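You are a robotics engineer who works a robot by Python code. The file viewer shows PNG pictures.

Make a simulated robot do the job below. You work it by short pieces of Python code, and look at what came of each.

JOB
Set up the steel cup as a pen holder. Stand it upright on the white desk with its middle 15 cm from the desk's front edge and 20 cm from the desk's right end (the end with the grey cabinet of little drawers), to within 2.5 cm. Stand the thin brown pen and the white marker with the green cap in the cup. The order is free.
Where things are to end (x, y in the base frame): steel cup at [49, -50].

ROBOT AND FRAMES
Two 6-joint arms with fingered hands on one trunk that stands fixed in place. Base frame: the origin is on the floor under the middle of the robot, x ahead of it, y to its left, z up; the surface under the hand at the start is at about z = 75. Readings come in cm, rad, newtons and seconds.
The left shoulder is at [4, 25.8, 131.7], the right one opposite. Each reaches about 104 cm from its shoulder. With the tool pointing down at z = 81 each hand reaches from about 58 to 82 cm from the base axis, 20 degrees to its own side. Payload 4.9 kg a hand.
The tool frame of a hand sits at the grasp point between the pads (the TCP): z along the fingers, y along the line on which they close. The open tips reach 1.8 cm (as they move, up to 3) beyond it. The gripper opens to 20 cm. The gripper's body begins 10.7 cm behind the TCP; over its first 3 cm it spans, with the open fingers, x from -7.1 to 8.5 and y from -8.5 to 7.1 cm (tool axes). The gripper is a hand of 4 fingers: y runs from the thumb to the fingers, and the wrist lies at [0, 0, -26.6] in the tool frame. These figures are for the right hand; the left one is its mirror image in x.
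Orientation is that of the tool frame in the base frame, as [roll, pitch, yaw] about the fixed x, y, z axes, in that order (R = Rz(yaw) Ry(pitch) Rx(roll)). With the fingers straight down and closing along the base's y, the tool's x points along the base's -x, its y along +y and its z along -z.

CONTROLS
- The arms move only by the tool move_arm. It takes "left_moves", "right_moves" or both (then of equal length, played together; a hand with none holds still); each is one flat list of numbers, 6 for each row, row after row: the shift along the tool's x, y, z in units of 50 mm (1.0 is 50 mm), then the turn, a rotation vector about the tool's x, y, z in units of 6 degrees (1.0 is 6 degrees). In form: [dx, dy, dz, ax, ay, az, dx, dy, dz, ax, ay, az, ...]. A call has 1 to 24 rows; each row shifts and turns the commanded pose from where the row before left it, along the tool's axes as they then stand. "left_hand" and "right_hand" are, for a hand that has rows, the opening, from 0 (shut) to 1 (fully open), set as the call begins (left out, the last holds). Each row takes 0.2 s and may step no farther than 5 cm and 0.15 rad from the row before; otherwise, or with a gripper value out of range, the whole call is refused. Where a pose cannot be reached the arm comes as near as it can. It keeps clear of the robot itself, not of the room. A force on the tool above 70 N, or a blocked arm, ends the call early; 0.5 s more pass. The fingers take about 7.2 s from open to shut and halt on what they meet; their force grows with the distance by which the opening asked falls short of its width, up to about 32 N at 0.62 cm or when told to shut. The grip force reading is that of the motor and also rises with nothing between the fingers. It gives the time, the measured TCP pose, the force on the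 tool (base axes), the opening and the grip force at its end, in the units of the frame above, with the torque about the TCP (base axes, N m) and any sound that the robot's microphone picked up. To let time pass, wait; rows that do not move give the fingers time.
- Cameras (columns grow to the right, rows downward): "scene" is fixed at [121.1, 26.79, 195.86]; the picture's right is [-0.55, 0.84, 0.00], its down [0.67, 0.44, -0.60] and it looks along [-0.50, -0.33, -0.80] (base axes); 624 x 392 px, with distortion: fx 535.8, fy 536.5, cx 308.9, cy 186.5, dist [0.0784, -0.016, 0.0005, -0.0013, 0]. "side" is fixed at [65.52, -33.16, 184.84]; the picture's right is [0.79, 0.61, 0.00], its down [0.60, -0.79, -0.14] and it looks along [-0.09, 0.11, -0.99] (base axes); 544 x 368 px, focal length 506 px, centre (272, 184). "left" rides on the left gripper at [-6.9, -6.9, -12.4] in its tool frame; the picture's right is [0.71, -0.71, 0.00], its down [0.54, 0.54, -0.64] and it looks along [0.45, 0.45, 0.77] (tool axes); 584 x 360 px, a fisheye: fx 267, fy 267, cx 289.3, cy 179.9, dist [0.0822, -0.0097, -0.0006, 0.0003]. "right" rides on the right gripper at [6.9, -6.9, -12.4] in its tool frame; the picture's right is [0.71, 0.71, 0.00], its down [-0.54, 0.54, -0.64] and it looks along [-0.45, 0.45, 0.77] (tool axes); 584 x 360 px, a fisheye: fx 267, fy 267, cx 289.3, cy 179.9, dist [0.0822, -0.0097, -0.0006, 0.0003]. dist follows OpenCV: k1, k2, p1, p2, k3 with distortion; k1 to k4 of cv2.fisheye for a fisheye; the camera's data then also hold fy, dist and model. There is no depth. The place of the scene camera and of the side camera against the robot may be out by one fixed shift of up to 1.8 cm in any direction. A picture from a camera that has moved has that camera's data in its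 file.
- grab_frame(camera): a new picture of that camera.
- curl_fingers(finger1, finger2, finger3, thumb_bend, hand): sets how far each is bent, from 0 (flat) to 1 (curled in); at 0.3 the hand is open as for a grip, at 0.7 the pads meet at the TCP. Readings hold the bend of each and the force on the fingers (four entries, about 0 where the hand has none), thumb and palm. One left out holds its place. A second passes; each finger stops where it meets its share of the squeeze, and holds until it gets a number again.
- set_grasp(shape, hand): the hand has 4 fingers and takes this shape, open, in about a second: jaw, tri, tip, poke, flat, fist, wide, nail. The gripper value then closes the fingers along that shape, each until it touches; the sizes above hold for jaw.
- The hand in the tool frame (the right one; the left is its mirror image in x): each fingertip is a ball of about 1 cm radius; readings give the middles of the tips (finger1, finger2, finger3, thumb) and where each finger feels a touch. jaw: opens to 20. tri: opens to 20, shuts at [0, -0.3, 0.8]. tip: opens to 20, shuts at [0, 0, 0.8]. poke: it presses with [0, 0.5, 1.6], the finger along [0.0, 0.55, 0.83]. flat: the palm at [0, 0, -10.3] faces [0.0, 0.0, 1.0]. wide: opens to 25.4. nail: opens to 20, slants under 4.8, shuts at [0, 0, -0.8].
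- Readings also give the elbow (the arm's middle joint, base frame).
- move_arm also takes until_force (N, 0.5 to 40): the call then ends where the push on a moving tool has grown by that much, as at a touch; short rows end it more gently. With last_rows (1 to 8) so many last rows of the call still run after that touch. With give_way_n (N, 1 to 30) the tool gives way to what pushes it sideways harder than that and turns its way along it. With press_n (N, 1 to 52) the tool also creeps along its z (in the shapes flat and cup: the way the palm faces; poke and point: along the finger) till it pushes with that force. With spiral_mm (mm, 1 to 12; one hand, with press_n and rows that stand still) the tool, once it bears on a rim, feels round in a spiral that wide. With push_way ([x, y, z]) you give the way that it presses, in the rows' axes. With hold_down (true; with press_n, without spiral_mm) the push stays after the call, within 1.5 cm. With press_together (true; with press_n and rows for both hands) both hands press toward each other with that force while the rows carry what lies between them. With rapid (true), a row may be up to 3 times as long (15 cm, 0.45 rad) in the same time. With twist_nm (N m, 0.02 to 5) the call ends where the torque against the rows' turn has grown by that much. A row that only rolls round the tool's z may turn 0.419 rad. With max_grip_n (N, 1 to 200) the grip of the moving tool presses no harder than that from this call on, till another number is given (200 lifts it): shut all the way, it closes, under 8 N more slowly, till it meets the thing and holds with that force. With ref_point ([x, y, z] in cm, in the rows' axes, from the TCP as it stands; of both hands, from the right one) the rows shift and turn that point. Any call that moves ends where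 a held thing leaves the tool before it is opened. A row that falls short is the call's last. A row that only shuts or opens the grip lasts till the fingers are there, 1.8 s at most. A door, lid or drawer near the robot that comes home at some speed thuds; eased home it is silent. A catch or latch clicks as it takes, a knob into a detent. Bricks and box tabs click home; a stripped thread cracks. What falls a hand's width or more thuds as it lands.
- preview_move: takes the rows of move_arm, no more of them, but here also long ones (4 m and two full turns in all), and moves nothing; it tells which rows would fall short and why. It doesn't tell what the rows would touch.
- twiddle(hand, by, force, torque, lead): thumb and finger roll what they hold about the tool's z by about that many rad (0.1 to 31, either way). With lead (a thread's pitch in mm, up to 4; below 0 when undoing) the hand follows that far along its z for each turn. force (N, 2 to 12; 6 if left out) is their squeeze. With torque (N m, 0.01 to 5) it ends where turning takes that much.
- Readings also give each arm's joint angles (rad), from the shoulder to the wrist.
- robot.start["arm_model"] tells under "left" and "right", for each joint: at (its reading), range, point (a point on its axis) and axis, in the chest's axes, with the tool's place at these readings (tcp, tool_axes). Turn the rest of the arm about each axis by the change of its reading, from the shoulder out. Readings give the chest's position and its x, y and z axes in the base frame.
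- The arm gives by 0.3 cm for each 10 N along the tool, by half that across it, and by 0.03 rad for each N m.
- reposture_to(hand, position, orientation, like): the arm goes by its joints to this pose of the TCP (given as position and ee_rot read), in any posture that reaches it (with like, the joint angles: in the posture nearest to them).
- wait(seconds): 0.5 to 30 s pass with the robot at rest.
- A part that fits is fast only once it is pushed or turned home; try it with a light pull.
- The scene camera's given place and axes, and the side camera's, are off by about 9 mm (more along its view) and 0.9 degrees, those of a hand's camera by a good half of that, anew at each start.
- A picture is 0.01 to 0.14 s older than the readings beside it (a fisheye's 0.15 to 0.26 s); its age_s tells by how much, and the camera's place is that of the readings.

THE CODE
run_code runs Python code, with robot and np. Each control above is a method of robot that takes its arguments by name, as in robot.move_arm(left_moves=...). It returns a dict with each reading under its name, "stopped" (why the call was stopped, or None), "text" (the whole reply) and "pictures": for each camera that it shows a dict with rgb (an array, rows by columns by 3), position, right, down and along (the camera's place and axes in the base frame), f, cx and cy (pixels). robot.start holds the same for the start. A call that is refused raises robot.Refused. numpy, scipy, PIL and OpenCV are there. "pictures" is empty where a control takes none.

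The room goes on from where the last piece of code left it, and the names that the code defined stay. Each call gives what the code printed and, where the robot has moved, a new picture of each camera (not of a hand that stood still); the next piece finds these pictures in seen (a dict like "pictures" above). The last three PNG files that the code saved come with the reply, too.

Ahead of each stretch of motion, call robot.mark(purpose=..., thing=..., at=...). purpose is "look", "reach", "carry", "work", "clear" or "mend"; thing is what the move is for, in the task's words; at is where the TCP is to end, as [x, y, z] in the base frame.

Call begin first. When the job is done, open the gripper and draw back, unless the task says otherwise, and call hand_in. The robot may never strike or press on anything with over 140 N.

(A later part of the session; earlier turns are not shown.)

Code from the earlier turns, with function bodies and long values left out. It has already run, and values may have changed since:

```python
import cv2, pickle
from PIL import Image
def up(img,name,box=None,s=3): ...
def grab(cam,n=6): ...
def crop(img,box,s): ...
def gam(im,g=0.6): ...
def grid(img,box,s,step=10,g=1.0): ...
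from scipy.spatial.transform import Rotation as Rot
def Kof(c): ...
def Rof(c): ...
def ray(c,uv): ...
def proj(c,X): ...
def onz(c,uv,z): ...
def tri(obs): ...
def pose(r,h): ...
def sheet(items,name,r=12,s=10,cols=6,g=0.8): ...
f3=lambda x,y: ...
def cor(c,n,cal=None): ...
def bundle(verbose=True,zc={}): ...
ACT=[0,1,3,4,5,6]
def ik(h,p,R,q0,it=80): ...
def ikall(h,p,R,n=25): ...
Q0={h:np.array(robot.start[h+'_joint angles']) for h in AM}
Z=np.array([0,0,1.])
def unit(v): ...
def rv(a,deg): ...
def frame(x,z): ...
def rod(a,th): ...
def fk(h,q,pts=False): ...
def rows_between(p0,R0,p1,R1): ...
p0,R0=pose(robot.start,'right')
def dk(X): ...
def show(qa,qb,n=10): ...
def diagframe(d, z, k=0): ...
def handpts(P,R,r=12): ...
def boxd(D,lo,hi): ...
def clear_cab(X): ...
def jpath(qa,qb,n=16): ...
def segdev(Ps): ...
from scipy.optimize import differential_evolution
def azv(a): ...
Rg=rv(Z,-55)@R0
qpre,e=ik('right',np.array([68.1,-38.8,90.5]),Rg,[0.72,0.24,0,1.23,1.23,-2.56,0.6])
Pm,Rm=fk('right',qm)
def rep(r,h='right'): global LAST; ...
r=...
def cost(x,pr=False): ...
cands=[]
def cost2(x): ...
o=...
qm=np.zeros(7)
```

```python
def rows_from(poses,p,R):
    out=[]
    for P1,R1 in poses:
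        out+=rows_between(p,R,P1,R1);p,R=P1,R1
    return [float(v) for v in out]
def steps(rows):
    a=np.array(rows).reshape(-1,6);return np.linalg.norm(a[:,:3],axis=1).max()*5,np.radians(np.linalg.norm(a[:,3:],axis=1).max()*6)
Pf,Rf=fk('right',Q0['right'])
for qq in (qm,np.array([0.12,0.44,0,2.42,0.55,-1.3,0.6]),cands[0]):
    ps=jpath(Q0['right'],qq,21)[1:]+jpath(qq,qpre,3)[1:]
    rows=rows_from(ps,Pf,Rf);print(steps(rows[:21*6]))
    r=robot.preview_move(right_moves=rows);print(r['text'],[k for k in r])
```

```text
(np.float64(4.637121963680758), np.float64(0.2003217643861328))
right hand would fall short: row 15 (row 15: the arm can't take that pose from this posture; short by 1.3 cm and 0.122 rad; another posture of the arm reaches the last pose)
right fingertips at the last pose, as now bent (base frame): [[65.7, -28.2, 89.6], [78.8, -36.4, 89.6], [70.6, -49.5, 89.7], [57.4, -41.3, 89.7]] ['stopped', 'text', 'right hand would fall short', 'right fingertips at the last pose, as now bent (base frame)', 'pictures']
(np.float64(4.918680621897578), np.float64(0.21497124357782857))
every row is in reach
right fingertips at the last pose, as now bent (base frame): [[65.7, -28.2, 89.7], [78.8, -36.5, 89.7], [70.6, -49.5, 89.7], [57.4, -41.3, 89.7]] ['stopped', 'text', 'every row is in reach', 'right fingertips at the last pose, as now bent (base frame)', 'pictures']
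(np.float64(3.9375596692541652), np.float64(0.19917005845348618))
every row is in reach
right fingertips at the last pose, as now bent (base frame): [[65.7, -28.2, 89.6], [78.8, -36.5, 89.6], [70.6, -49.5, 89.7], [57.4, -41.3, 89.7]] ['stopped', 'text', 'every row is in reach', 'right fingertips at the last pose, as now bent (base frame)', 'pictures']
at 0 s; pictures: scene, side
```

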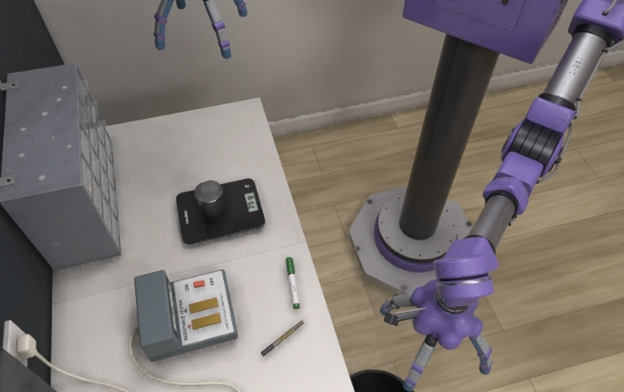

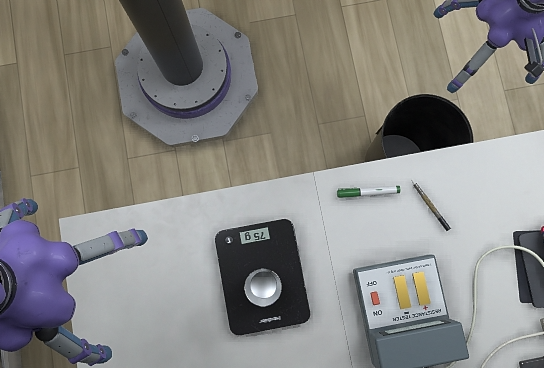

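```python
from scipy.optimize import minimize
from scipy.special import comb
def bez(ctrl,n):
    ctrl=np.array(ctrl);m=len(ctrl)-1;t=np.linspace(0,1,n+1)[:,None]
    return sum(comb(m,i)*t**i*(1-t)**(m-i)*ctrl[i] for i in range(m+1))
def ang(Ra,Rb): return np.arccos(np.clip((np.trace(Ra.T@Rb)-1)/2,-1,1))
def seglen(ps,dl=4.5,da=0.14): return np.array([max(np.linalg.norm(b[0]-a[0])/dl,ang(a[1],b[1])/da) for a,b in zip(ps,ps[1:])])
def q7(x): q=np.zeros(7);q[ACT]=x;return q
def cost3(x,pr=False):
    Qs=bez([Q0['right'],q7(x[:6]),q7(x[6:]),qpre],24);ps=[fk('right',q) for q in Qs]
    H=np.vstack([handpts(*a) for a in ps]);cl=clear_cab(H);L=seglen(ps).sum()
    Lp=sum(np.linalg.norm(b[0]-a[0]) for a,b in zip(ps,ps[1:]))
    if pr: print('rows',L,'len',Lp,'clear',cl,'zmin',H[:,2].min(),Qs.min(0),Qs.max(0))
    return L+0.1*Lp+max(0,12-cl)**2+max(0,88.5-H[:,2].min())**2+200*max(0,Qs[:,3].max()-2.35)**2+3*(np.diff(Qs,axis=0)**2).sum()
qa=np.array([0.12,0.44,0,2.42,0.55,-1.3,0.6])
o=minimize(cost3,np.concatenate([((Q0['right']+qa*2)/3)[ACT],qa[ACT]]),method='BFGS',options={'maxiter':60})
cost3(o.x,True);ctrl=[Q0['right'],q7(o.x[:6]),q7(o.x[6:]),qpre]
def resample(Qs,h='right',dl=4.5,da=0.14,n=None):
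    ps=[fk(h,q) for q in Qs];s=np.concatenate([[0],np.cumsum(seglen(ps,dl,da))]);n=n or int(np.ceil(s[-1]))
    return np.array([[np.interp(u,s,Qs[:,j]) for j in range(7)] for u in np.linspace(0,s[-1],n+1)])
Qs=resample(bez(ctrl,200))
for i,q in enumerate(Qs):
    P_,R_=fk('right',q);print(i,q,P_,R_[:,2])
ps=[fk('right',q) for q in Qs[1:]]
print(robot.preview_move(right_moves=rows_from(ps[:24],Pf,Rf))['text'])
print(robot.preview_move(right_moves=rows_from(ps[:22]+[ps[(22+len(ps))//2],ps[-1]],Pf,Rf))['text'])
```

```text
rows 16.488695669423002 len 50.99299373040793 clear 11.896388129588864 zmin 88.27331666488196 [-0.58  0.24  0.    1.22 -1.74 -2.5   0.44] [0.7  2.18 0.   2.17 1.26 1.77 1.78]
0 [ 0.01  1.96  0.    1.87 -1.74  1.77  1.68] [ 46.14 -52.46 116.56] [ 0. -0. -1.]
1 [-0.15  2.06  0.    1.77 -1.47  1.52  1.75] [ 49.78 -52.14 114.25] [ 0.04  0.09 -1.  ]
2 [-0.26  2.13  0.    1.72 -1.23  1.3   1.78] [ 53.15 -50.42 112.07] [ 0.1   0.18 -0.98]
3 [-0.36  2.16  0.    1.7  -1.01  1.11  1.78] [ 56.18 -48.06 109.97] [ 0.18  0.27 -0.95]
4 [-0.44  2.18  0.    1.7  -0.79  0.92  1.75] [ 58.84 -45.49 107.95] [ 0.27  0.36 -0.9 ]
5 [-0.5   2.18  0.    1.72 -0.57  0.73  1.69] [ 60.96 -43.24 106.17] [ 0.36  0.42 -0.83]
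6 [-0.55  2.15  0.    1.76 -0.35  0.55  1.61] [ 62.51 -41.59 104.59] [ 0.46  0.45 -0.76]
7 [-0.58  2.1   0.    1.81 -0.13  0.35  1.51] [ 63.4  -40.73 103.13] [ 0.57  0.44 -0.69]
8 [-0.58  2.02  0.    1.89  0.11  0.15  1.38] [ 63.45 -40.68 101.67] [ 0.66  0.39 -0.64]
9 [-0.56  1.91  0.    1.98  0.36 -0.09  1.21] [ 62.42 -41.14 100.12] [ 0.73  0.3  -0.62]
10 [-0.49  1.7   0.    2.09  0.66 -0.41  0.97] [ 60.08 -41.32  98.65] [ 0.75  0.18 -0.64]
11 [-0.22  1.24  0.    2.17  1.07 -1.02  0.59] [ 58.38 -40.03  98.91] [ 0.7   0.1  -0.71]
12 [ 0.1   0.83  0.    2.01  1.23 -1.56  0.45] [ 62.35 -41.21  99.09] [ 0.61  0.07 -0.79]
13 [ 0.29  0.63  0.    1.83  1.26 -1.85  0.45] [ 65.23 -41.98  97.28] [ 0.5   0.06 -0.86]
14 [ 0.42  0.5   0.    1.66  1.25 -2.06  0.49] [ 66.95 -41.8   95.2 ] [ 0.39  0.06 -0.92]
15 [ 0.53  0.4   0.    1.51  1.23 -2.22  0.55] [ 67.9  -41.04  93.27] [ 0.26  0.05 -0.96]
16 [ 0.62  0.31  0.    1.36  1.21 -2.37  0.6 ] [ 68.24 -39.97  91.67] [ 0.13  0.03 -0.99]
17 [ 0.7   0.24  0.    1.22  1.18 -2.5   0.67] [ 68.1 -38.8  90.5] [-0. -0. -1.]
right hand would fall short: row 14, 15, 16, 17 (row 14: joint 2 at its end (1 is at the shoulder); short by 1.7 cm and 0.087 rad; another posture of the arm reaches the last pose)
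right fingertips at the last pose, as now bent (base frame): [[65.7, -28.2, 89.7], [78.8, -36.4, 89.7], [70.6, -49.5, 89.7], [57.4, -41.3, 89.7]]
Traceback (most recent call last):
  File "code18", line 27, in <module>
    print(robot.preview_move(right_moves=rows_from(ps[:22]+[ps[(22+len(ps))//2],ps[-1]],Pf,Rf))['text'])
                                                            ~~^^^^^^^^^^^^^^^^^
IndexError: list index out of range
at 0 s; pictures: scene, side
```

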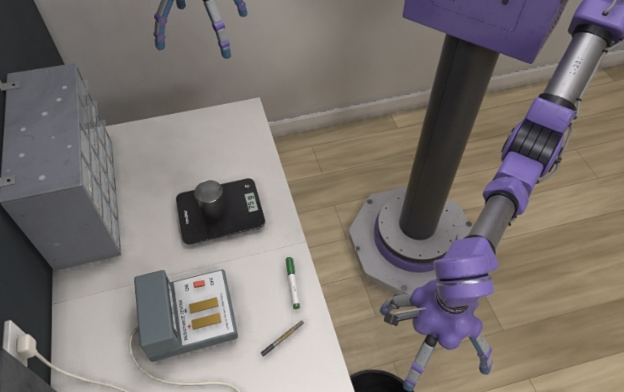

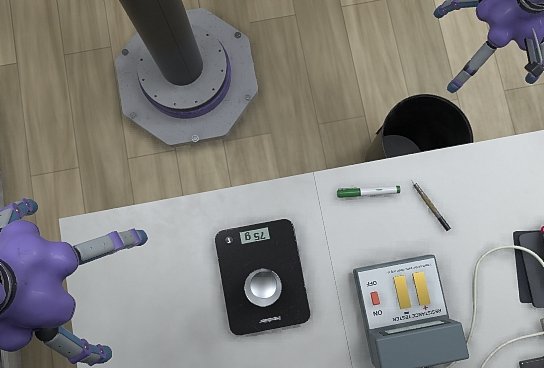

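```python
show(Qs[6],Qs[13],8)
Qa=resample(Qs[:7],n=11)
rows=rows_from([fk('right',q) for q in Qa[1:]],Pf,Rf)
pv=robot.preview_move(right_moves=rows)['text'];print(pv,steps(rows))
assert 'every row is in reach' in pv
robot.mark(purpose='reach',thing='steel cup',at=[68.1,-38.8,83.0])
r=robot.move_arm(right_moves=rows,right_hand=0.56);rep(r)
Pm,Rm=fk('right',Qs[13])
r=robot.reposture_to(hand='right',position=Pm.tolist(),orientation=Rot.from_matrix(Rm).as_euler('xyz').tolist(),like=Qs[13].tolist())
rep(r);print(r['text'])
```

```text
0.0 [ 62.51 -41.59 104.59] z [ 0.46  0.45 -0.76] desk [ 34.81  19.26 104.59] elb [ -6.53  -4.36 147.47]
0.1 [ 68.28 -46.64 110.07] z [ 0.76  0.36 -0.55] desk [ 34.83  26.93 110.07] elb [-11.93  -5.49 143.12]
0.2 [ 71.07 -53.59 113.97] z [ 0.92  0.15 -0.36] desk [ 31.46  33.62 113.97] elb [-15.79  -6.75 137.59]
0.4 [ 71.17 -60.34 114.65] z [ 0.96 -0.09 -0.28] desk [ 26.46  38.15 114.65] elb [-17.86  -7.97 131.27]
0.5 [ 69.7  -64.58 111.84] z [ 0.9  -0.28 -0.32] desk [ 22.31  39.86 111.84] elb [-17.99  -9.04 124.6 ]
0.6 [ 67.92 -64.68 106.77] z [ 0.81 -0.36 -0.47] desk [ 21.06  38.58 106.77] elb [-16.17  -9.91 118.06]
0.8 [ 66.6  -60.22 101.49] z [ 0.7  -0.3  -0.64] desk [ 23.53  34.65 101.49] elb [-12.51 -10.59 112.13]
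0.9 [ 65.82 -52.09  97.96] z [ 0.6  -0.14 -0.78] desk [29.12 28.69 97.96] elb [ -7.24 -11.18 107.21]
1.0 [ 65.23 -41.98  97.28] z [ 0.5   0.06 -0.86] desk [36.32 21.56 97.28] elb [ -0.71 -11.81 103.67]
every row is in reach
right fingertips at the last pose, as now bent (base frame): [[54.8, -34.0, 103.3], [68.1, -34.8, 111.0], [71.0, -48.5, 104.6], [57.7, -47.9, 96.9]] (np.float64(2.4512290340957588), np.float64(0.07554519613894857))
t 2.8 stopped None
  position [62.41, -41.67, 104.38]
  ee_rot [2.441, 0.06, 2.419]
  contact_force [-0.1, 1.0, 0.4]
  wrist_torque [-0.03, -0.01, -0.02]
  width 11.16
  grasp_force 0.1
  bend [0.48, 0.48, 0.48, 0.48]
  finger forces [0.1, 0.0, 0.1, 0.0, 0.1, 0.0]
  fingertips [[6.55, 0.01, 0.77], [-0.04, 6.55, 0.76], [-6.58, -0.08, 0.86], [0.05, -6.69, 0.84]]
  joint angles [-0.552, 2.149, 0.0, 1.751, -0.353, 0.555, 1.606]
  right joints allow a turn about the tool's z of [1.396, -4.538]
t 8.3 stopped None
  position [65.16, -41.86, 97.37]
  ee_rot [2.613, 0.084, 1.84]
  contact_force [-1.2, 0.3, -0.2]
  wrist_torque [-0.01, -0.01, 0.01]
  width 11.17
  grasp_force 0.0
  bend [0.48, 0.48, 0.48, 0.48]
  finger forces [0.0, 0.0, 0.0, 0.0, 0.1, 0.1]
  fingertips [[6.55, 0.01, 0.77], [-0.04, 6.55, 0.76], [-6.58, -0.08, 0.86], [0.05, -6.69, 0.84]]
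  joint angles [-0.759, 2.515, 0.0, 1.827, 1.681, -0.129, 0.648]
time: 8.3
left_position: [73.66, 25.78, 89.36]
left_ee_rot: [3.14, -0.001, 3.142]
left_contact_force: [0.5, 0.1, 0.4]
left_wrist_torque: [0.0, -0.01, 0.0]
left_width: 19.97
left_grasp_force: 0.0
left_shape: jaw
left_bend: [0.3, 0.3, 0.3, 0.3]
left_finger forces: [0.1, 0.0, 0.0, 0.0, 0.0, 0.0]
left_fingertips: [[-10.97, -0.04, 0.8], [0.05, 11.02, 0.8], [11.04, 0.01, 0.79], [0.03, -10.99, 0.81]]
left_joint angles: [0.85, 0.0, 0.0, 0.963, 0.831, -2.285, 2.402]
left_elbow: [34.38, 25.74, 109.46]
right_position: [65.16, -41.86, 97.37]
right_ee_rot: [2.613, 0.084, 1.84]
right_contact_force: [-1.2, 0.3, -0.2]
right_wrist_torque: [-0.01, -0.01, 0.01]
right_width: 11.17
right_grasp_force: 0.0
right_shape: jaw
right_bend: [0.48, 0.48, 0.48, 0.48]
right_finger forces: [0.0, 0.0, 0.0, 0.0, 0.1, 0.1]
right_fingertips: [[6.55, 0.01, 0.77], [-0.04, 6.55, 0.76], [-6.58, -0.08, 0.86], [0.05, -6.69, 0.84]]
right_joint angles: [-0.759, 2.515, 0.0, 1.827, 1.681, -0.129, 0.648]
right_elbow: [27.09, -47.68, 151.41]
chest position: [-0.04, -0.05, 131.76]
chest axes: [[1.0, 0.0, 0.0], [0.0, 1.0, 0.0], [0.0, 0.0, 1.0]]
at 8 s; pictures: scene, right, side
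```

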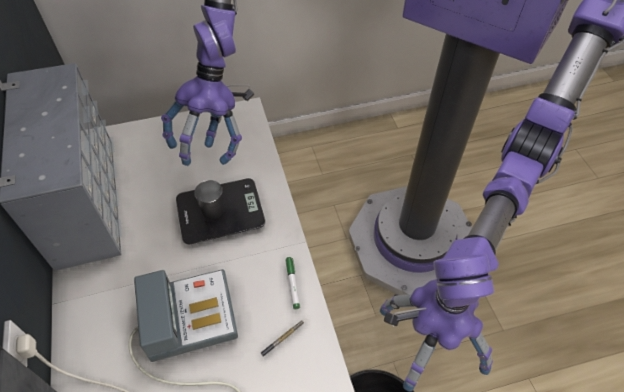

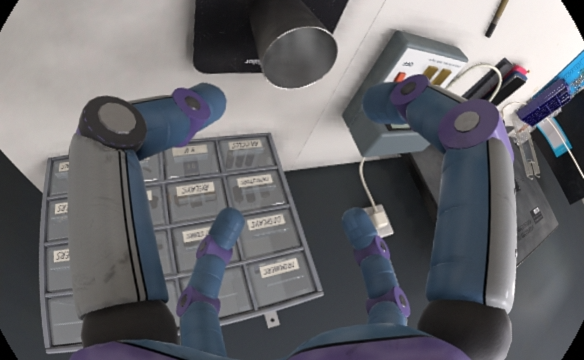

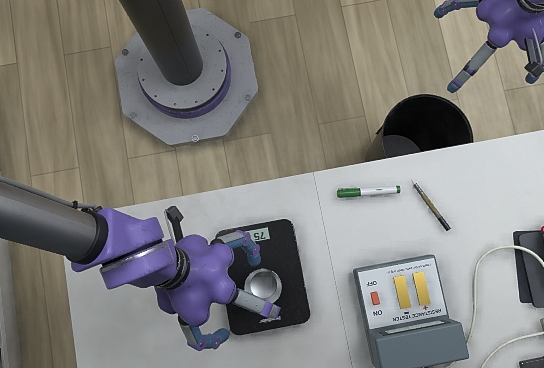

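```python
S1={c:grab(c) for c in ['scene','side','right']};r1=LAST
qc=np.array(LAST['right_joint angles'])
def report(qa,qb):
    A=jpath(qa,qb,20);PA=np.array([a[0] for a in A]);H=np.vstack([handpts(*a,r=8) for a in A])
    print('dev',segdev(PA),np.linalg.norm(PA-np.linspace(PA[0],PA[-1],len(PA)),axis=1).max(),'sink',min(PA[0,2],PA[-1,2])-PA[:,2].min(),'cab',clear_cab(H),'zmin',H[:,2].min())
for q in (Qs[13],Qs[15],qpre):
    show(qc,q,8);report(qc,q)
```

```text
0.0 [ 65.29 -41.99  97.39] z [ 0.51  0.06 -0.86] desk [36.35 21.61 97.39] elb [  6.89  -3.22 151.37]
0.1 [ 64.16 -49.26 100.13] z [ 0.53 -0.01 -0.85] desk [ 30.14  25.57 100.13] elb [ -2.1   -3.66 149.42]
0.2 [ 62.28 -54.62 101.17] z [ 0.54 -0.06 -0.84] desk [ 24.88  27.7  101.17] elb [ -9.69  -4.88 145.06]
0.4 [ 60.47 -57.8  100.72] z [ 0.53 -0.09 -0.84] desk [ 21.3   28.44 100.72] elb [-15.15  -6.46 138.69]
0.5 [ 59.36 -58.68  99.27] z [ 0.52 -0.09 -0.85] desk [19.9  28.19 99.27] elb [-17.91  -8.03 130.95]
0.6 [ 59.32 -57.31  97.49] z [ 0.52 -0.07 -0.85] desk [20.9  27.26 97.49] elb [-17.69  -9.34 122.7 ]
0.8 [ 60.46 -53.86  96.14] z [ 0.51 -0.04 -0.86] desk [24.25 25.83 96.14] elb [-14.5  -10.32 114.84]
0.9 [ 62.57 -48.62  95.89] z [ 0.5   0.01 -0.86] desk [29.58 23.95 95.89] elb [ -8.65 -11.06 108.26]
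1.0 [ 65.23 -41.98  97.28] z [ 0.5   0.06 -0.86] desk [36.32 21.56 97.28] elb [ -0.71 -11.81 103.67]
dev 17.815357420834474 17.81776340965383 sink 1.4647037933859934 cab 9.986888827744941 zmin 90.30005951481247
0.0 [ 65.29 -41.99  97.39] z [ 0.51  0.06 -0.86] desk [36.35 21.61 97.39] elb [  6.89  -3.22 151.37]
0.1 [ 65.38 -52.33 102.07] z [ 0.55 -0.06 -0.83] desk [ 28.65  28.51 102.07] elb [ -3.28  -3.95 149.22]
0.2 [ 63.41 -60.68 103.97] z [ 0.55 -0.16 -0.82] desk [ 21.08  32.56 103.97] elb [-11.48  -5.5  143.92]
0.4 [ 60.84 -66.09 102.98] z [ 0.52 -0.21 -0.83] desk [ 15.32  34.2  102.98] elb [-16.62  -7.19 136.14]
0.5 [ 59.03 -67.89  99.78] z [ 0.48 -0.21 -0.85] desk [12.77 34.03 99.78] elb [-18.01  -8.52 127.04]
0.6 [ 58.91 -65.84  95.7 ] z [ 0.42 -0.17 -0.89] desk [14.23 32.59 95.7 ] elb [-15.44  -9.27 117.99]
0.8 [ 60.74 -60.17  92.36] z [ 0.36 -0.1  -0.93] desk [19.7  30.21 92.36] elb [ -9.23  -9.54 110.39]
0.9 [ 64.06 -51.57  91.24] z [ 0.31 -0.01 -0.95] desk [28.34 27.02 91.24] elb [ -0.19  -9.75 105.35]
1.0 [ 67.9  -41.04  93.27] z [ 0.26  0.05 -0.96] desk [38.79 22.94 93.27] elb [ 10.52 -10.47 103.58]
dev 26.76206591181606 27.80549336982209 sink 2.045017798177142 cab 4.66208986982091 zmin 86.98007154668527
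0.0 [ 65.29 -41.99  97.39] z [ 0.51  0.06 -0.86] desk [36.35 21.61 97.39] elb [  6.89  -3.22 151.37]
0.1 [ 66.37 -55.01 103.79] z [ 0.57 -0.11 -0.81] desk [ 27.29  31.03 103.79] elb [ -4.08  -4.18 149.1 ]
0.2 [ 63.87 -66.1  106.41] z [ 0.56 -0.24 -0.79] desk [ 17.31  36.49 106.41] elb [-12.59  -5.93 143.1 ]
0.4 [ 59.99 -73.41 104.59] z [ 0.49 -0.31 -0.81] desk [  9.27  38.4  104.59] elb [-17.31  -7.59 134.35]
0.5 [ 57.08 -75.57  99.29] z [ 0.39 -0.3  -0.87] desk [ 5.72 37.64 99.29] elb [-17.46  -8.57 124.47]
0.6 [ 56.72 -72.16  92.82] z [ 0.29 -0.22 -0.93] desk [ 8.05 35.12 92.82] elb [-13.    -8.76 115.29]
0.8 [ 59.17 -63.82  87.95] z [ 0.18 -0.11 -0.98] desk [15.92 31.45 87.95] elb [ -4.61  -8.5  108.51]
0.9 [ 63.47 -52.08  86.85] z [ 0.08 -0.02 -1.  ] desk [27.57 26.92 86.85] elb [  6.43  -8.52 105.33]
1.0 [ 68.1 -38.8  90.5] z [-0. -0. -1.] desk [40.6  21.62 90.5 ] elb [ 18.44  -9.71 106.2 ]
dev 34.62368142159647 36.85523290071925 sink 3.7984831970448596 cab 0.0 zmin 84.0056471382401
at 8 s; pictures: none, as the robot has not moved
```

```python
report(qc,Qs[12])
Pm,Rm=fk('right',Qs[12])
r=robot.reposture_to(hand='right',position=Pm.tolist(),orientation=Rot.from_matrix(Rm).as_euler('xyz').tolist(),like=Qs[12].tolist())
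rep(r)
```

```text
dev 12.429623966017225 12.569094969111273 sink 0.17427547063496718 cab 13.345968995447024 zmin 91.33681140095318
t 14.3 stopped None
  position [62.35, -41.21, 99.06]
  ee_rot [2.499, 0.136, 1.873]
  contact_force [-0.2, -0.1, -0.1]
  wrist_torque [0.02, 0.01, 0.01]
  width 11.17
  grasp_force 0.0
  bend [0.48, 0.48, 0.48, 0.48]
  finger forces [0.0, 0.0, 0.0, 0.0, 0.1, 0.0]
  fingertips [[6.55, 0.01, 0.77], [-0.04, 6.55, 0.76], [-6.58, -0.08, 0.86], [0.05, -6.69, 0.84]]
  joint angles [-0.641, 2.314, 0.0, 2.004, 0.756, -0.278, 1.421]
at 14 s; pictures: scene, right, side
```

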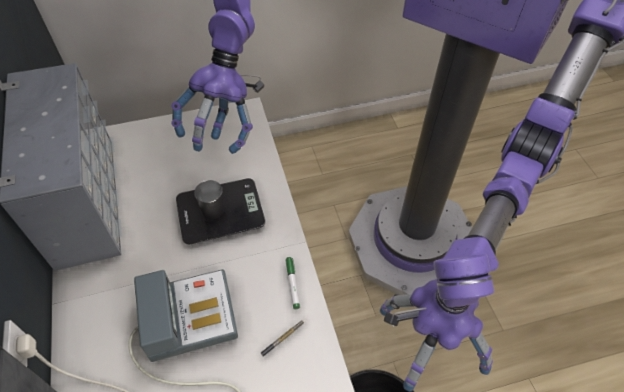

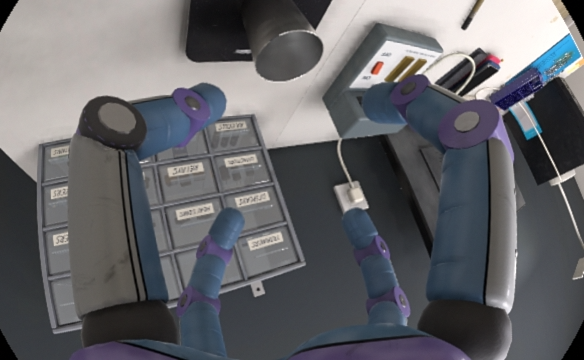

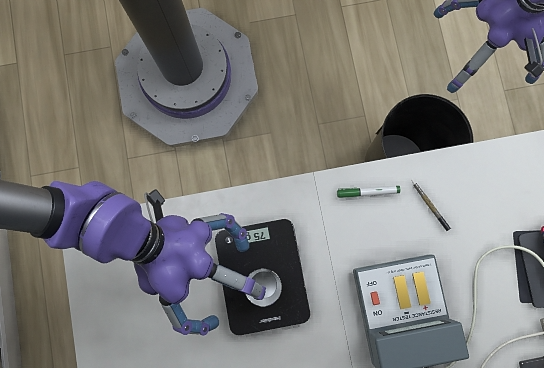

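```python
S2={c:grab(c) for c in ['scene','side','right']};r2=LAST
qc=np.array(LAST['right_joint angles']);Pc,Rc=fk('right',qc);print(Pc,pose(LAST,'right')[0])
def jac(h,q):
    P,Rt,Ps,As=fk(h,q,True);return np.vstack([np.cross(As,P-Ps).T,20*As.T])[:,ACT]
cupc=np.array([68.1,-38.8])
def cupd(H): return np.hypot(np.maximum(0,np.linalg.norm(H[:,:2]-cupc,axis=1)-3.7),np.maximum(0,H[:,2]-85.6)).min()
def crossing(Q):
    i=np.argmax(Q[:,1]<np.pi/2);u=(Q[i-1,1]-np.pi/2)/(Q[i-1,1]-Q[i,1]);G=np.gradient(Q,axis=0)
    q=Q[i-1]*(1-u)+Q[i]*u;v=(G[i-1]*(1-u)+G[i]*u)[ACT]
    n=np.linalg.svd(jac('right',q))[2][-1];w=v-n*(n@v)
    return w[1]/v[1],q
def cost4(x,need,pr=False):
    Q=bez([qc]+[q7(a) for a in x.reshape(-1,6)]+[qpre],24);ps=[fk('right',q) for q in Q]
    H=np.vstack([handpts(*a,r=8) for a in ps]);cl=clear_cab(H);L=seglen(ps).sum()
    Lp=sum(np.linalg.norm(b[0]-a[0]) for a,b in zip(ps,ps[1:]));cr,q=crossing(Q)
    if pr: print('rows',L,'len',Lp,'clear',cl,'cup',cupd(H),'zmin',H[:,2].min(),'cross',cr,q)
    return L+0.1*Lp+max(0,12-cl)**2+max(0,86-H[:,2].min())**2+2*max(0,3.5-cupd(H))**2+200*max(0,Q[:,3].max()-2.3)**2+6*(np.diff(Q,axis=0)**2).sum()+500*max(0,need-cr)**2+300*max(0,Q[:,5].max()+0.27)**2
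paths={}
for need in (0.3,0.55):
    x0=np.concatenate([np.array([-0.45,1.8,2.15,0.8,-0.6,1.1]),Qs[11][ACT],Qs[13][ACT]])
    o=minimize(cost4,x0,args=(need,),method='BFGS',options={'maxiter':60});cost4(o.x,need,True)
    Q=bez([qc]+[q7(a) for a in o.x.reshape(-1,6)]+[qpre],200)
    ps=[fk('right',q) for q in Q];s=np.concatenate([[0],np.cumsum(np.maximum(seglen(ps),np.abs(np.diff(Q,axis=0)).max(1)/0.2))])
    Qr=np.array([[np.interp(u,s,Q[:,j]) for j in range(7)] for u in np.linspace(0,s[-1],21)]);paths[need]=Qr
    for q in Qr: P_,R_=fk('right',q);print(q,P_,R_[:,2])
    for b in (0,0.2,0.4,0.7):
        ps=[(fk('right',q)[0]+np.array([0,-b,0])*np.exp(-((q[1]-np.pi/2)/0.35)**2),fk('right',q)[1]) for q in Qr[1:]]
        print(need,b,robot.preview_move(right_moves=rows_from(ps,Pc,Rc))['text'].split('\n')[0])
```

```text
[ 62.29 -41.2   99.04] [ 62.35 -41.21  99.06]
rows 7.092587327043399 len 18.215617859319813 clear 16.761278503529304 cup 5.222018541833314 zmin 87.29575020197143 cross 0.2952624339701625 [-0.42  1.57  0.    2.11  0.93 -0.64  0.86]
[-0.64  2.31  0.    2.    0.76 -0.28  1.42] [ 62.29 -41.2   99.04] [ 0.6   0.07 -0.79]
[-0.6   2.18  0.    2.03  0.8  -0.32  1.29] [ 61.26 -41.91  98.88] [ 0.62  0.1  -0.77]
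[-0.56  2.04  0.    2.05  0.84 -0.37  1.17] [ 60.32 -42.39  98.55] [ 0.64  0.11 -0.76]
[-0.52  1.9   0.    2.07  0.87 -0.43  1.07] [ 59.51 -42.66  98.12] [ 0.66  0.12 -0.74]
[-0.48  1.77  0.    2.09  0.9  -0.51  0.98] [ 58.86 -42.75  97.65] [ 0.68  0.12 -0.72]
[-0.44  1.63  0.    2.1   0.92 -0.6   0.89] [ 58.4  -42.7   97.16] [ 0.69  0.11 -0.71]
[-0.39  1.49  0.    2.11  0.95 -0.7   0.81] [ 58.15 -42.56  96.68] [ 0.7   0.1  -0.71]
[-0.33  1.35  0.    2.12  0.97 -0.82  0.74] [ 58.12 -42.34  96.21] [ 0.7   0.09 -0.7 ]
[-0.27  1.22  0.    2.11  1.   -0.95  0.68] [ 58.32 -42.08  95.73] [ 0.7   0.08 -0.71]
[-0.21  1.09  0.    2.1   1.02 -1.08  0.63] [ 58.74 -41.82  95.25] [ 0.69  0.06 -0.72]
[-0.14  0.97  0.    2.08  1.05 -1.22  0.59] [ 59.33 -41.56  94.78] [ 0.67  0.05 -0.74]
[-0.06  0.86  0.    2.05  1.07 -1.36  0.56] [ 60.07 -41.31  94.31] [ 0.64  0.05 -0.77]
[ 0.01  0.76  0.    2.    1.1  -1.49  0.53] [ 60.92 -41.07  93.83] [ 0.6   0.04 -0.8 ]
[ 0.09  0.68  0.    1.95  1.12 -1.63  0.52] [ 61.87 -40.82  93.36] [ 0.56  0.04 -0.83]
[ 0.17  0.6   0.    1.88  1.15 -1.77  0.52] [ 62.92 -40.57  92.89] [ 0.5   0.04 -0.86]
[ 0.26  0.52  0.    1.8   1.17 -1.91  0.52] [ 64.03 -40.32  92.43] [ 0.44  0.04 -0.9 ]
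[ 0.35  0.45  0.    1.7   1.18 -2.04  0.53] [ 65.17 -40.07  91.99] [ 0.37  0.04 -0.93]
[ 0.45  0.39  0.    1.59  1.19 -2.18  0.56] [ 66.28 -39.8   91.56] [ 0.28  0.04 -0.96]
[ 0.54  0.33  0.    1.46  1.2  -2.3   0.59] [ 67.18 -39.51  91.16] [ 0.19  0.03 -0.98]
[ 0.63  0.28  0.    1.34  1.19 -2.41  0.63] [ 67.79 -39.18  90.81] [ 0.09  0.02 -1.  ]
[ 0.7   0.24  0.    1.22  1.18 -2.5   0.67] [ 68.1 -38.8  90.5] [-0. -0. -1.]
0.3 0 right hand would fall short: row 15, 16, 17, 18, 19, 20 (row 15: joint 2 at its end (1 is at the shoulder); short by 0.9 cm and 0.052 rad; another posture of the arm reaches the last pose)
0.3 0.2 right hand would fall short: row 15, 16, 17, 18, 19, 20 (row 15: joint 2 at its end (1 is at the shoulder); short by 0.9 cm and 0.052 rad; another posture of the arm reaches the last pose)
0.3 0.4 every row is in reach
0.3 0.7 every row is in reach
rows 8.091331347187126 len 19.694022906640637 clear 16.790420855065367 cup 5.118608624314564 zmin 86.09109720719091 cross 0.5438121276166821 [-0.49  1.57  0.    2.06  0.79 -0.49  0.88]
[-0.64  2.31  0.    2.    0.76 -0.28  1.42] [ 62.29 -41.2   99.04] [ 0.6   0.07 -0.79]
[-0.62  2.17  0.    2.01  0.76 -0.29  1.3 ] [ 61.49 -42.33  98.32] [ 0.63  0.11 -0.77]
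[-0.6   2.02  0.    2.02  0.77 -0.31  1.19] [ 60.61 -43.11  97.46] [ 0.65  0.13 -0.75]
[-0.57  1.88  0.    2.03  0.77 -0.35  1.08] [ 59.75 -43.53  96.55] [ 0.68  0.15 -0.72]
[-0.54  1.73  0.    2.04  0.78 -0.4   0.98] [ 58.99 -43.63  95.67] [ 0.7   0.15 -0.7 ]
[-0.5   1.59  0.    2.06  0.79 -0.48  0.89] [ 58.41 -43.47  94.89] [ 0.72  0.15 -0.68]
[-0.45  1.44  0.    2.07  0.81 -0.57  0.81] [ 58.07 -43.13  94.24] [ 0.73  0.13 -0.67]
[-0.39  1.3   0.    2.09  0.84 -0.7   0.73] [ 58.   -42.69  93.74] [ 0.74  0.11 -0.66]
[-0.33  1.16  0.    2.09  0.88 -0.84  0.67] [ 58.2  -42.26  93.37] [ 0.73  0.09 -0.68]
[-0.26  1.05  0.    2.08  0.92 -0.99  0.62] [ 58.59 -41.92  93.1 ] [ 0.71  0.07 -0.7 ]
[-0.19  0.95  0.    2.07  0.96 -1.13  0.59] [ 59.09 -41.65  92.88] [ 0.69  0.05 -0.72]
[-0.11  0.86  0.    2.04  1.01 -1.28  0.56] [ 59.7  -41.42  92.67] [ 0.65  0.04 -0.75]
[-0.04  0.77  0.    2.01  1.05 -1.42  0.54] [ 60.41 -41.23  92.46] [ 0.61  0.04 -0.79]
[ 0.04  0.7   0.    1.96  1.09 -1.57  0.53] [ 61.22 -41.06  92.26] [ 0.57  0.04 -0.82]
[ 0.13  0.62  0.    1.9   1.13 -1.71  0.52] [ 62.14 -40.9   92.05] [ 0.51  0.04 -0.86]
[ 0.22  0.55  0.    1.82  1.17 -1.86  0.52] [ 63.17 -40.74  91.84] [ 0.45  0.04 -0.89]
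[ 0.31  0.49  0.    1.73  1.19 -2.    0.53] [ 64.31 -40.55  91.61] [ 0.38  0.04 -0.92]
[ 0.41  0.42  0.    1.62  1.21 -2.15  0.55] [ 65.52 -40.28  91.34] [ 0.29  0.04 -0.95]
[ 0.52  0.35  0.    1.49  1.21 -2.29  0.59] [ 66.69 -39.88  91.04] [ 0.2   0.04 -0.98]
[ 0.62  0.29  0.    1.35  1.2  -2.4   0.62] [ 67.56 -39.38  90.74] [ 0.1   0.02 -1.  ]
[ 0.7   0.24  0.    1.22  1.18 -2.5   0.67] [ 68.1 -38.8  90.5] [-0. -0. -1.]
0.55 0 right hand would fall short: row 15, 16, 17, 18, 19, 20 (row 15: joint 2 at its end (1 is at the shoulder); short by 0.3 cm and 0.017 rad; another posture of the arm reaches the last pose)
0.55 0.2 right hand would fall short: row 15, 16, 17, 18, 19, 20 (row 15: joint 2 at its end (1 is at the shoulder); short by 0.4 cm and 0.017 rad; another posture of the arm reaches the last pose)
0.55 0.4 every row is in reach
0.55 0.7 every row is in reach
at 14 s; pictures: scene, side
```

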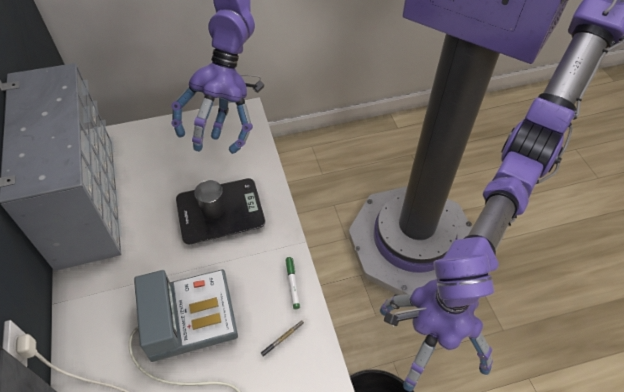

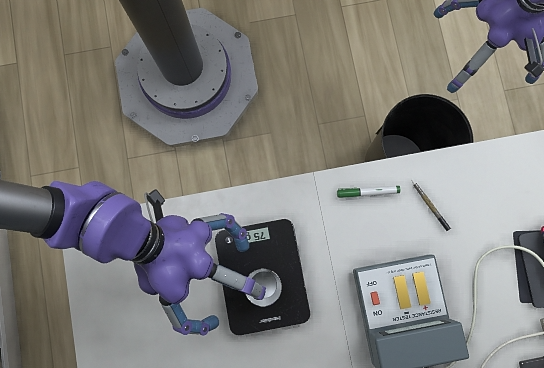

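```python
Qr=paths[0.55];b=0.65
ps=[(fk('right',q)[0]+np.array([0,-b,0])*np.exp(-((q[1]-np.pi/2)/0.35)**2),fk('right',q)[1]) for q in Qr[1:]]
rows=rows_from(ps,Pc,Rc);assert 'every row' in robot.preview_move(right_moves=rows)['text']
robot.mark(purpose='reach',thing='steel cup',at=[68.1,-38.8,83.0])
r=robot.move_arm(right_moves=rows[:14*6]);rep(r)
if r['right_joint angles'][1]<1.2:
    r=robot.move_arm(right_moves=rows_from([fk('right',q) for q in resample(Qr[14:],n=8)[1:]],*pose(r,'right')));rep(r)
def overlay(c,n,lines,s=3,box=None,g=0.8):
    cc=cor(c,n);box=box or (0,0,c['rgb'].shape[1],c['rgb'].shape[0]);im=gam(crop(c['rgb'],box,s),g).copy()
    for L in lines:
        for p in (proj(cc,np.array(L).reshape(-1,3))-box[:2]+0.5)*s: cv2.circle(im,(int(p[0]),int(p[1])),2,(255,0,0),-1)
    return im
def circ(c,r,n=24): a=np.linspace(0,2*np.pi,n,endpoint=False);return np.array(c)+r*np.stack([np.cos(a),np.sin(a),0*a],1)
S3={c:grab(c) for c in ['scene','side','right']};r3=LAST
L=[circ([68.12,-38.78,85.53],3.62),circ([68.12,-38.78,77.1],2.8)]
Image.fromarray(np.hstack([overlay(S1['right'],'right',L,4,(220,0,380,200)),overlay(S3['right'],'right',L,4,(200,20,380,220))])).save('a.png')
```

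```text
t 17.6 stopped None
  position [62.33, -40.93, 92.28]
  ee_rot [2.61, 0.063, 1.758]
  contact_force [0.4, 0.3, 0.0]
  wrist_torque [0.02, -0.01, 0.0]
  width 11.17
  grasp_force 0.0
  bend [0.48, 0.48, 0.48, 0.48]
  finger forces [0.1, 0.1, 0.0, 0.0, 0.1, 0.0]
  fingertips [[6.55, 0.01, 0.77], [-0.04, 6.55, 0.76], [-6.58, -0.08, 0.86], [0.05, -6.69, 0.84]]
  joint angles [0.141, 0.616, 0.0, 1.89, 1.14, -1.728, 0.513]
  right joints allow a turn about the tool's z of [2.443, -3.491]
t 19.7 stopped None
  position [68.28, -38.91, 90.45]
  ee_rot [-3.138, 0.007, 1.794]
  contact_force [0.1, -0.5, 0.1]
  wrist_torque [0.02, 0.0, -0.01]
  width 11.17
  grasp_force 0.0
  bend [0.48, 0.48, 0.48, 0.48]
  finger forces [0.0, 0.1, 0.0, 0.0, 0.0, 0.1]
  fingertips [[6.55, 0.01, 0.77], [-0.04, 6.55, 0.76], [-6.58, -0.08, 0.86], [0.05, -6.69, 0.84]]
  joint angles [0.707, 0.239, 0.0, 1.213, 1.171, -2.501, 0.67]
  right joints allow a turn about the tool's z of [2.269, -3.665]
at 20 s; pictures: scene, right, side, a.png
```

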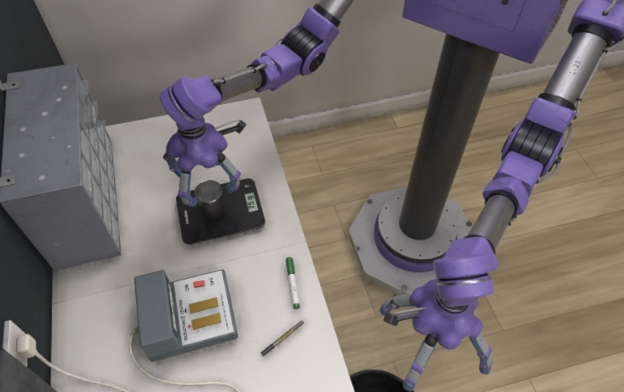

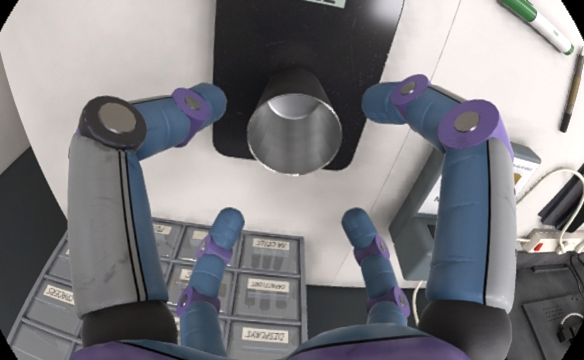

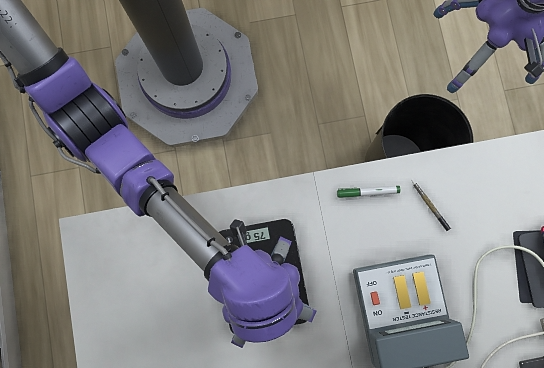

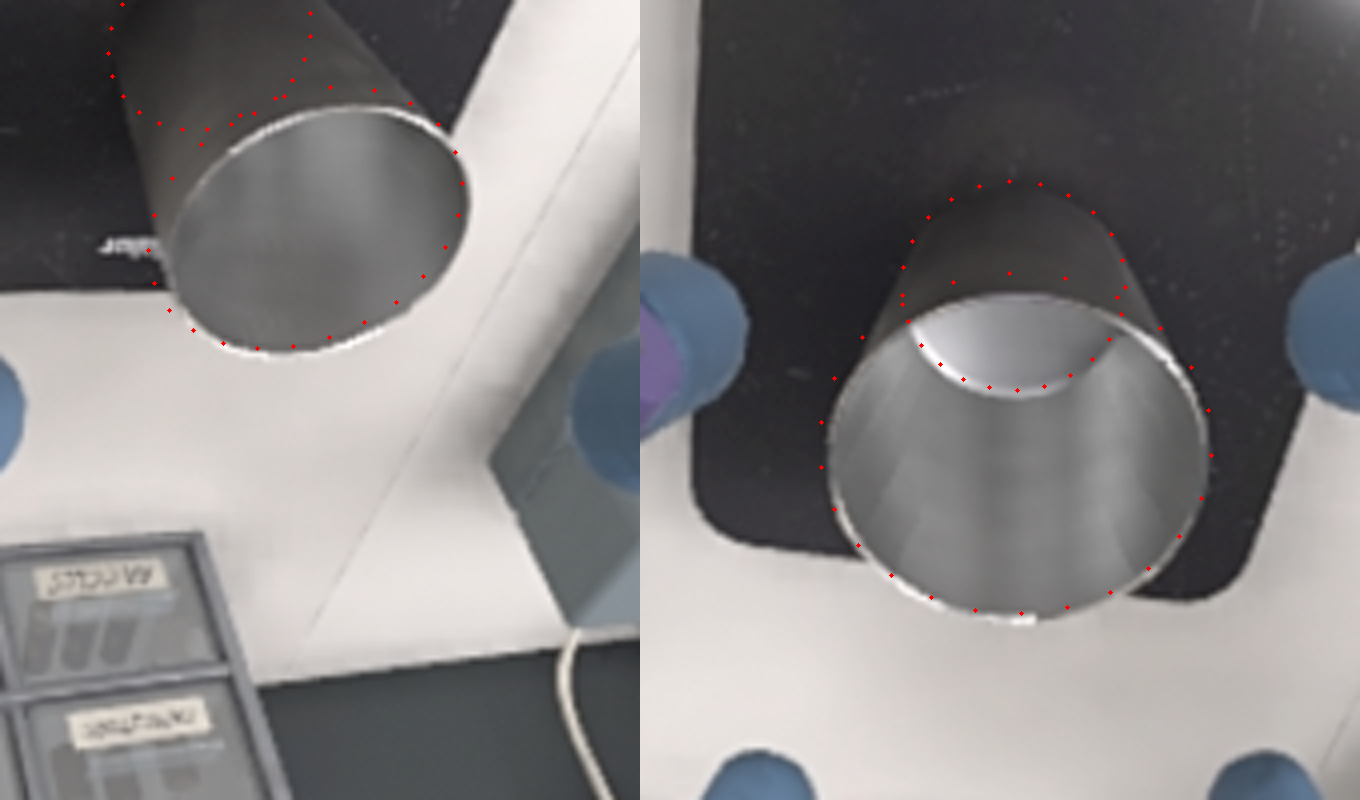

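```python
def line(pa_,Ra,pb_,Rb,n,ease=True):
    w=Rot.from_matrix(Ra.T@Rb).as_rotvec();t=np.linspace(0,1,n+1)[1:]
    if ease: t=0.4*t+0.6*(3*t**2-2*t**3)
    return [(pa_+(np.array(pb_)-pa_)*u,Ra@Rot.from_rotvec(w*u).as_matrix()) for u in t]
def run(ps,check=True,quiet=False,**kw):
    rows=rows_from(ps,*pose(LAST,'right'))
    if check:
        pv=robot.preview_move(right_moves=rows)['text'];assert 'every row is in reach' in pv,pv
    r=robot.move_arm(right_moves=rows,**kw);rep(r);return r
def goto(p,R,n,**kw): return run(line(*pose(LAST,'right'),np.array(p,float),R,n),**kw)
robot.mark(purpose='reach',thing='steel cup',at=[68.3,-38.85,83.3])
goto([68.3,-38.85,83.3],Rg,6,right_hand=0.47)
r=robot.move_arm(right_moves=[0]*6,right_hand=0.0,max_grip_n=10);rep(r)
```

```text
t 21.3 stopped None
  position [68.13, -38.79, 83.2]
  ee_rot [3.141, 0.002, 1.796]
  contact_force [0.1, 0.6, 0.2]
  wrist_torque [0.01, -0.01, -0.03]
  width 9.43
  grasp_force 0.1
  bend [0.51, 0.51, 0.51, 0.51]
  finger forces [0.1, 0.0, 0.0, 0.0, 0.1, 0.0]
  fingertips [[5.63, 0.08, 0.76], [0.02, 5.58, 0.81], [-5.57, 0.02, 0.81], [-0.04, -5.7, 0.75]]
  joint angles [0.653, 0.225, 0.0, 1.117, 0.972, -2.224, 0.466]
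  right joints allow a turn about the tool's z of [2.443, -3.316]
t 23.5 stopped None
  position [68.14, -38.78, 83.21]
  ee_rot [3.139, 0.002, 1.796]
  contact_force [-0.4, 0.1, -0.1]
  wrist_torque [-0.01, -0.01, 0.0]
  width 6.25
  grasp_force 9.5
  bend [0.58, 0.58, 0.58, 0.57]
  finger forces [9.0, 9.6, 8.6, 0.0, 7.7, 0.1]
  fingertips [[4.13, -0.14, 0.79], [0.01, 3.93, 0.78], [-3.98, -0.09, 0.84], [-0.03, -3.98, 0.67]]
  joint angles [0.651, 0.225, 0.0, 1.119, 0.972, -2.224, 0.466]
  left_mean force [-0.3, -0.19, -0.02]
  right_mean force [-0.02, 0.14, 0.31]
  right_touch [[3.28, -0.07, 0.73], [0.03, 3.23, 0.67], [-3.31, -0.25, 0.77], [0.02, -3.19, 0.68]]
  right joints allow a turn about the tool's z of [2.443, -3.316]
at 24 s; pictures: scene, right, side
```

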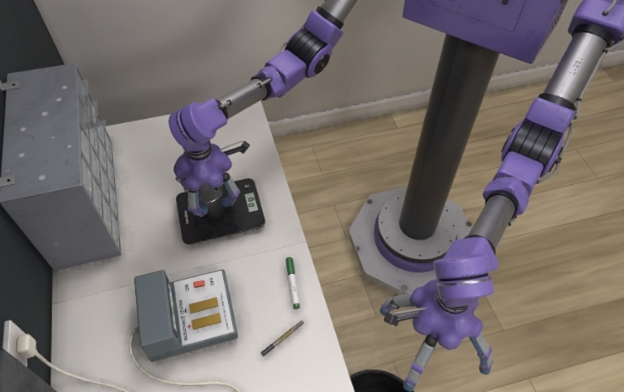

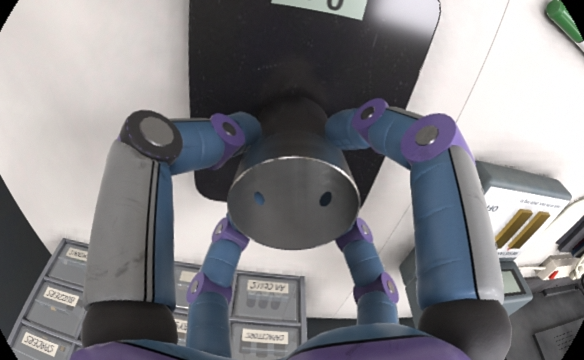

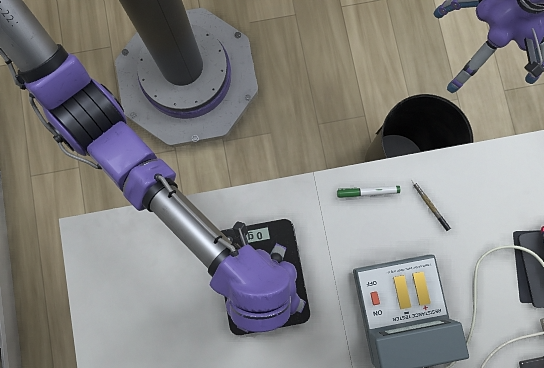

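```python
S4={c:grab(c) for c in ['scene','side','right']};r4=LAST
tgt=np.array([49.2,-50.0])
robot.mark(purpose='carry',thing='steel cup',at=[49.2,-50.0,81.2])
p,R=pose(LAST,'right')
B=bez([p,p+[0,0,4.5],p+[0,0,5.5],[*tgt,87],[*tgt,86],[*tgt,82.1]],16)
run([(b,Rg) for b in B[1:]])
p,R=pose(LAST,'right')
run(line(p,R,np.array([*tgt,80.6]),Rg,10,False),until_force=2.5)
```

```text
t 26.4 stopped stopped in row 13 (right hand): the held thing left the tool; the commanded pose is now the measured one
  position [51.4, -48.76, 85.68]
  ee_rot [3.141, 0.0, 1.796]
  contact_force [0.0, -0.8, -0.3]
  wrist_torque [-0.02, 0.01, 0.0]
  width 4.83
  grasp_force 10.3
  bend [0.66, 0.67, 0.67, 0.6]
  finger forces [1.8, 0.9, 0.7, 0.1, 1.8, 0.1]
  fingertips [[2.32, 0.13, 0.44], [-0.04, 2.23, 0.37], [-2.25, -0.01, 0.3], [-0.04, -2.95, 0.45]]
  joint angles [0.178, 0.695, 0.0, 1.693, 1.576, -2.332, 0.717]
  right_touch [[1.7, 0.06, -0.25], [0.54, 1.67, -0.22], [-1.77, -0.58, -0.19], [0.32, -3.74, -2.33]]
  right joints allow a turn about the tool's z of [2.269, -3.665]
  stopped in row 13 (right hand) the held thing left the tool; the commanded pose is now the measured one
t 29.1 stopped None
  position [49.28, -49.94, 80.66]
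  ee_rot [-3.139, -0.003, 1.794]
  contact_force [-0.4, 0.2, -1.2]
  wrist_torque [-0.02, 0.01, 0.04]
  width 3.92
  grasp_force 10.4
  bend [0.68, 0.69, 0.69, 0.62]
  finger forces [4.9, 1.6, 2.5, 0.1, 4.8, 0.0]
  fingertips [[1.89, 0.15, 0.28], [-0.01, 1.74, 0.28], [-1.69, -0.03, 0.34], [0.05, -2.42, 0.49]]
  joint angles [0.08, 0.71, 0.0, 1.66, 1.456, -2.131, 0.571]
  right_touch [[5.46, -0.77, -6.2], [0.38, 1.36, -0.18], [-1.28, -0.52, -0.21], [0.31, -3.46, -2.22]]
  right joints allow a turn about the tool's z of [2.443, -3.491]
at 29 s; pictures: scene, right, side
```

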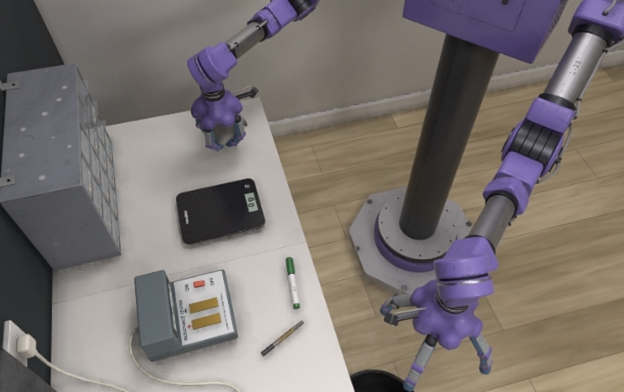

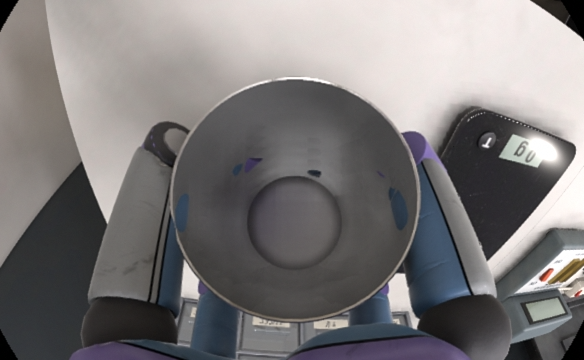

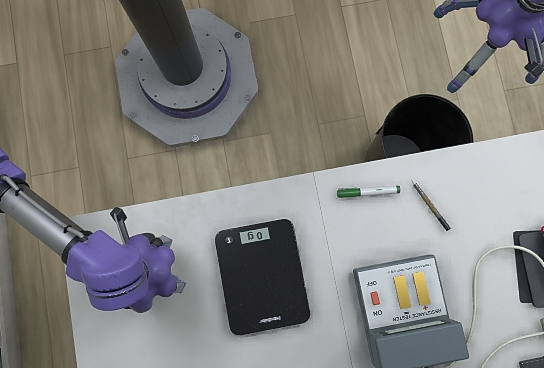

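```python
r5=robot.grab_frame(camera='right');print(r5['text'])
S5={c:grab(c,4) for c in ['scene','side','right']}
Image.fromarray(grid(S5['right']['rgb'],(80,50,510,360),4,20,0.7)).save('a.png')
Image.fromarray(np.hstack([grid(S5['scene']['rgb'],(180,80,270,170),10,10,0.7),grid(S5['side']['rgb'],(105,220,195,310),10,10,0.7)])).save('b.png')
```

```text
taken
at 29 s; pictures: a.png, b.png
```

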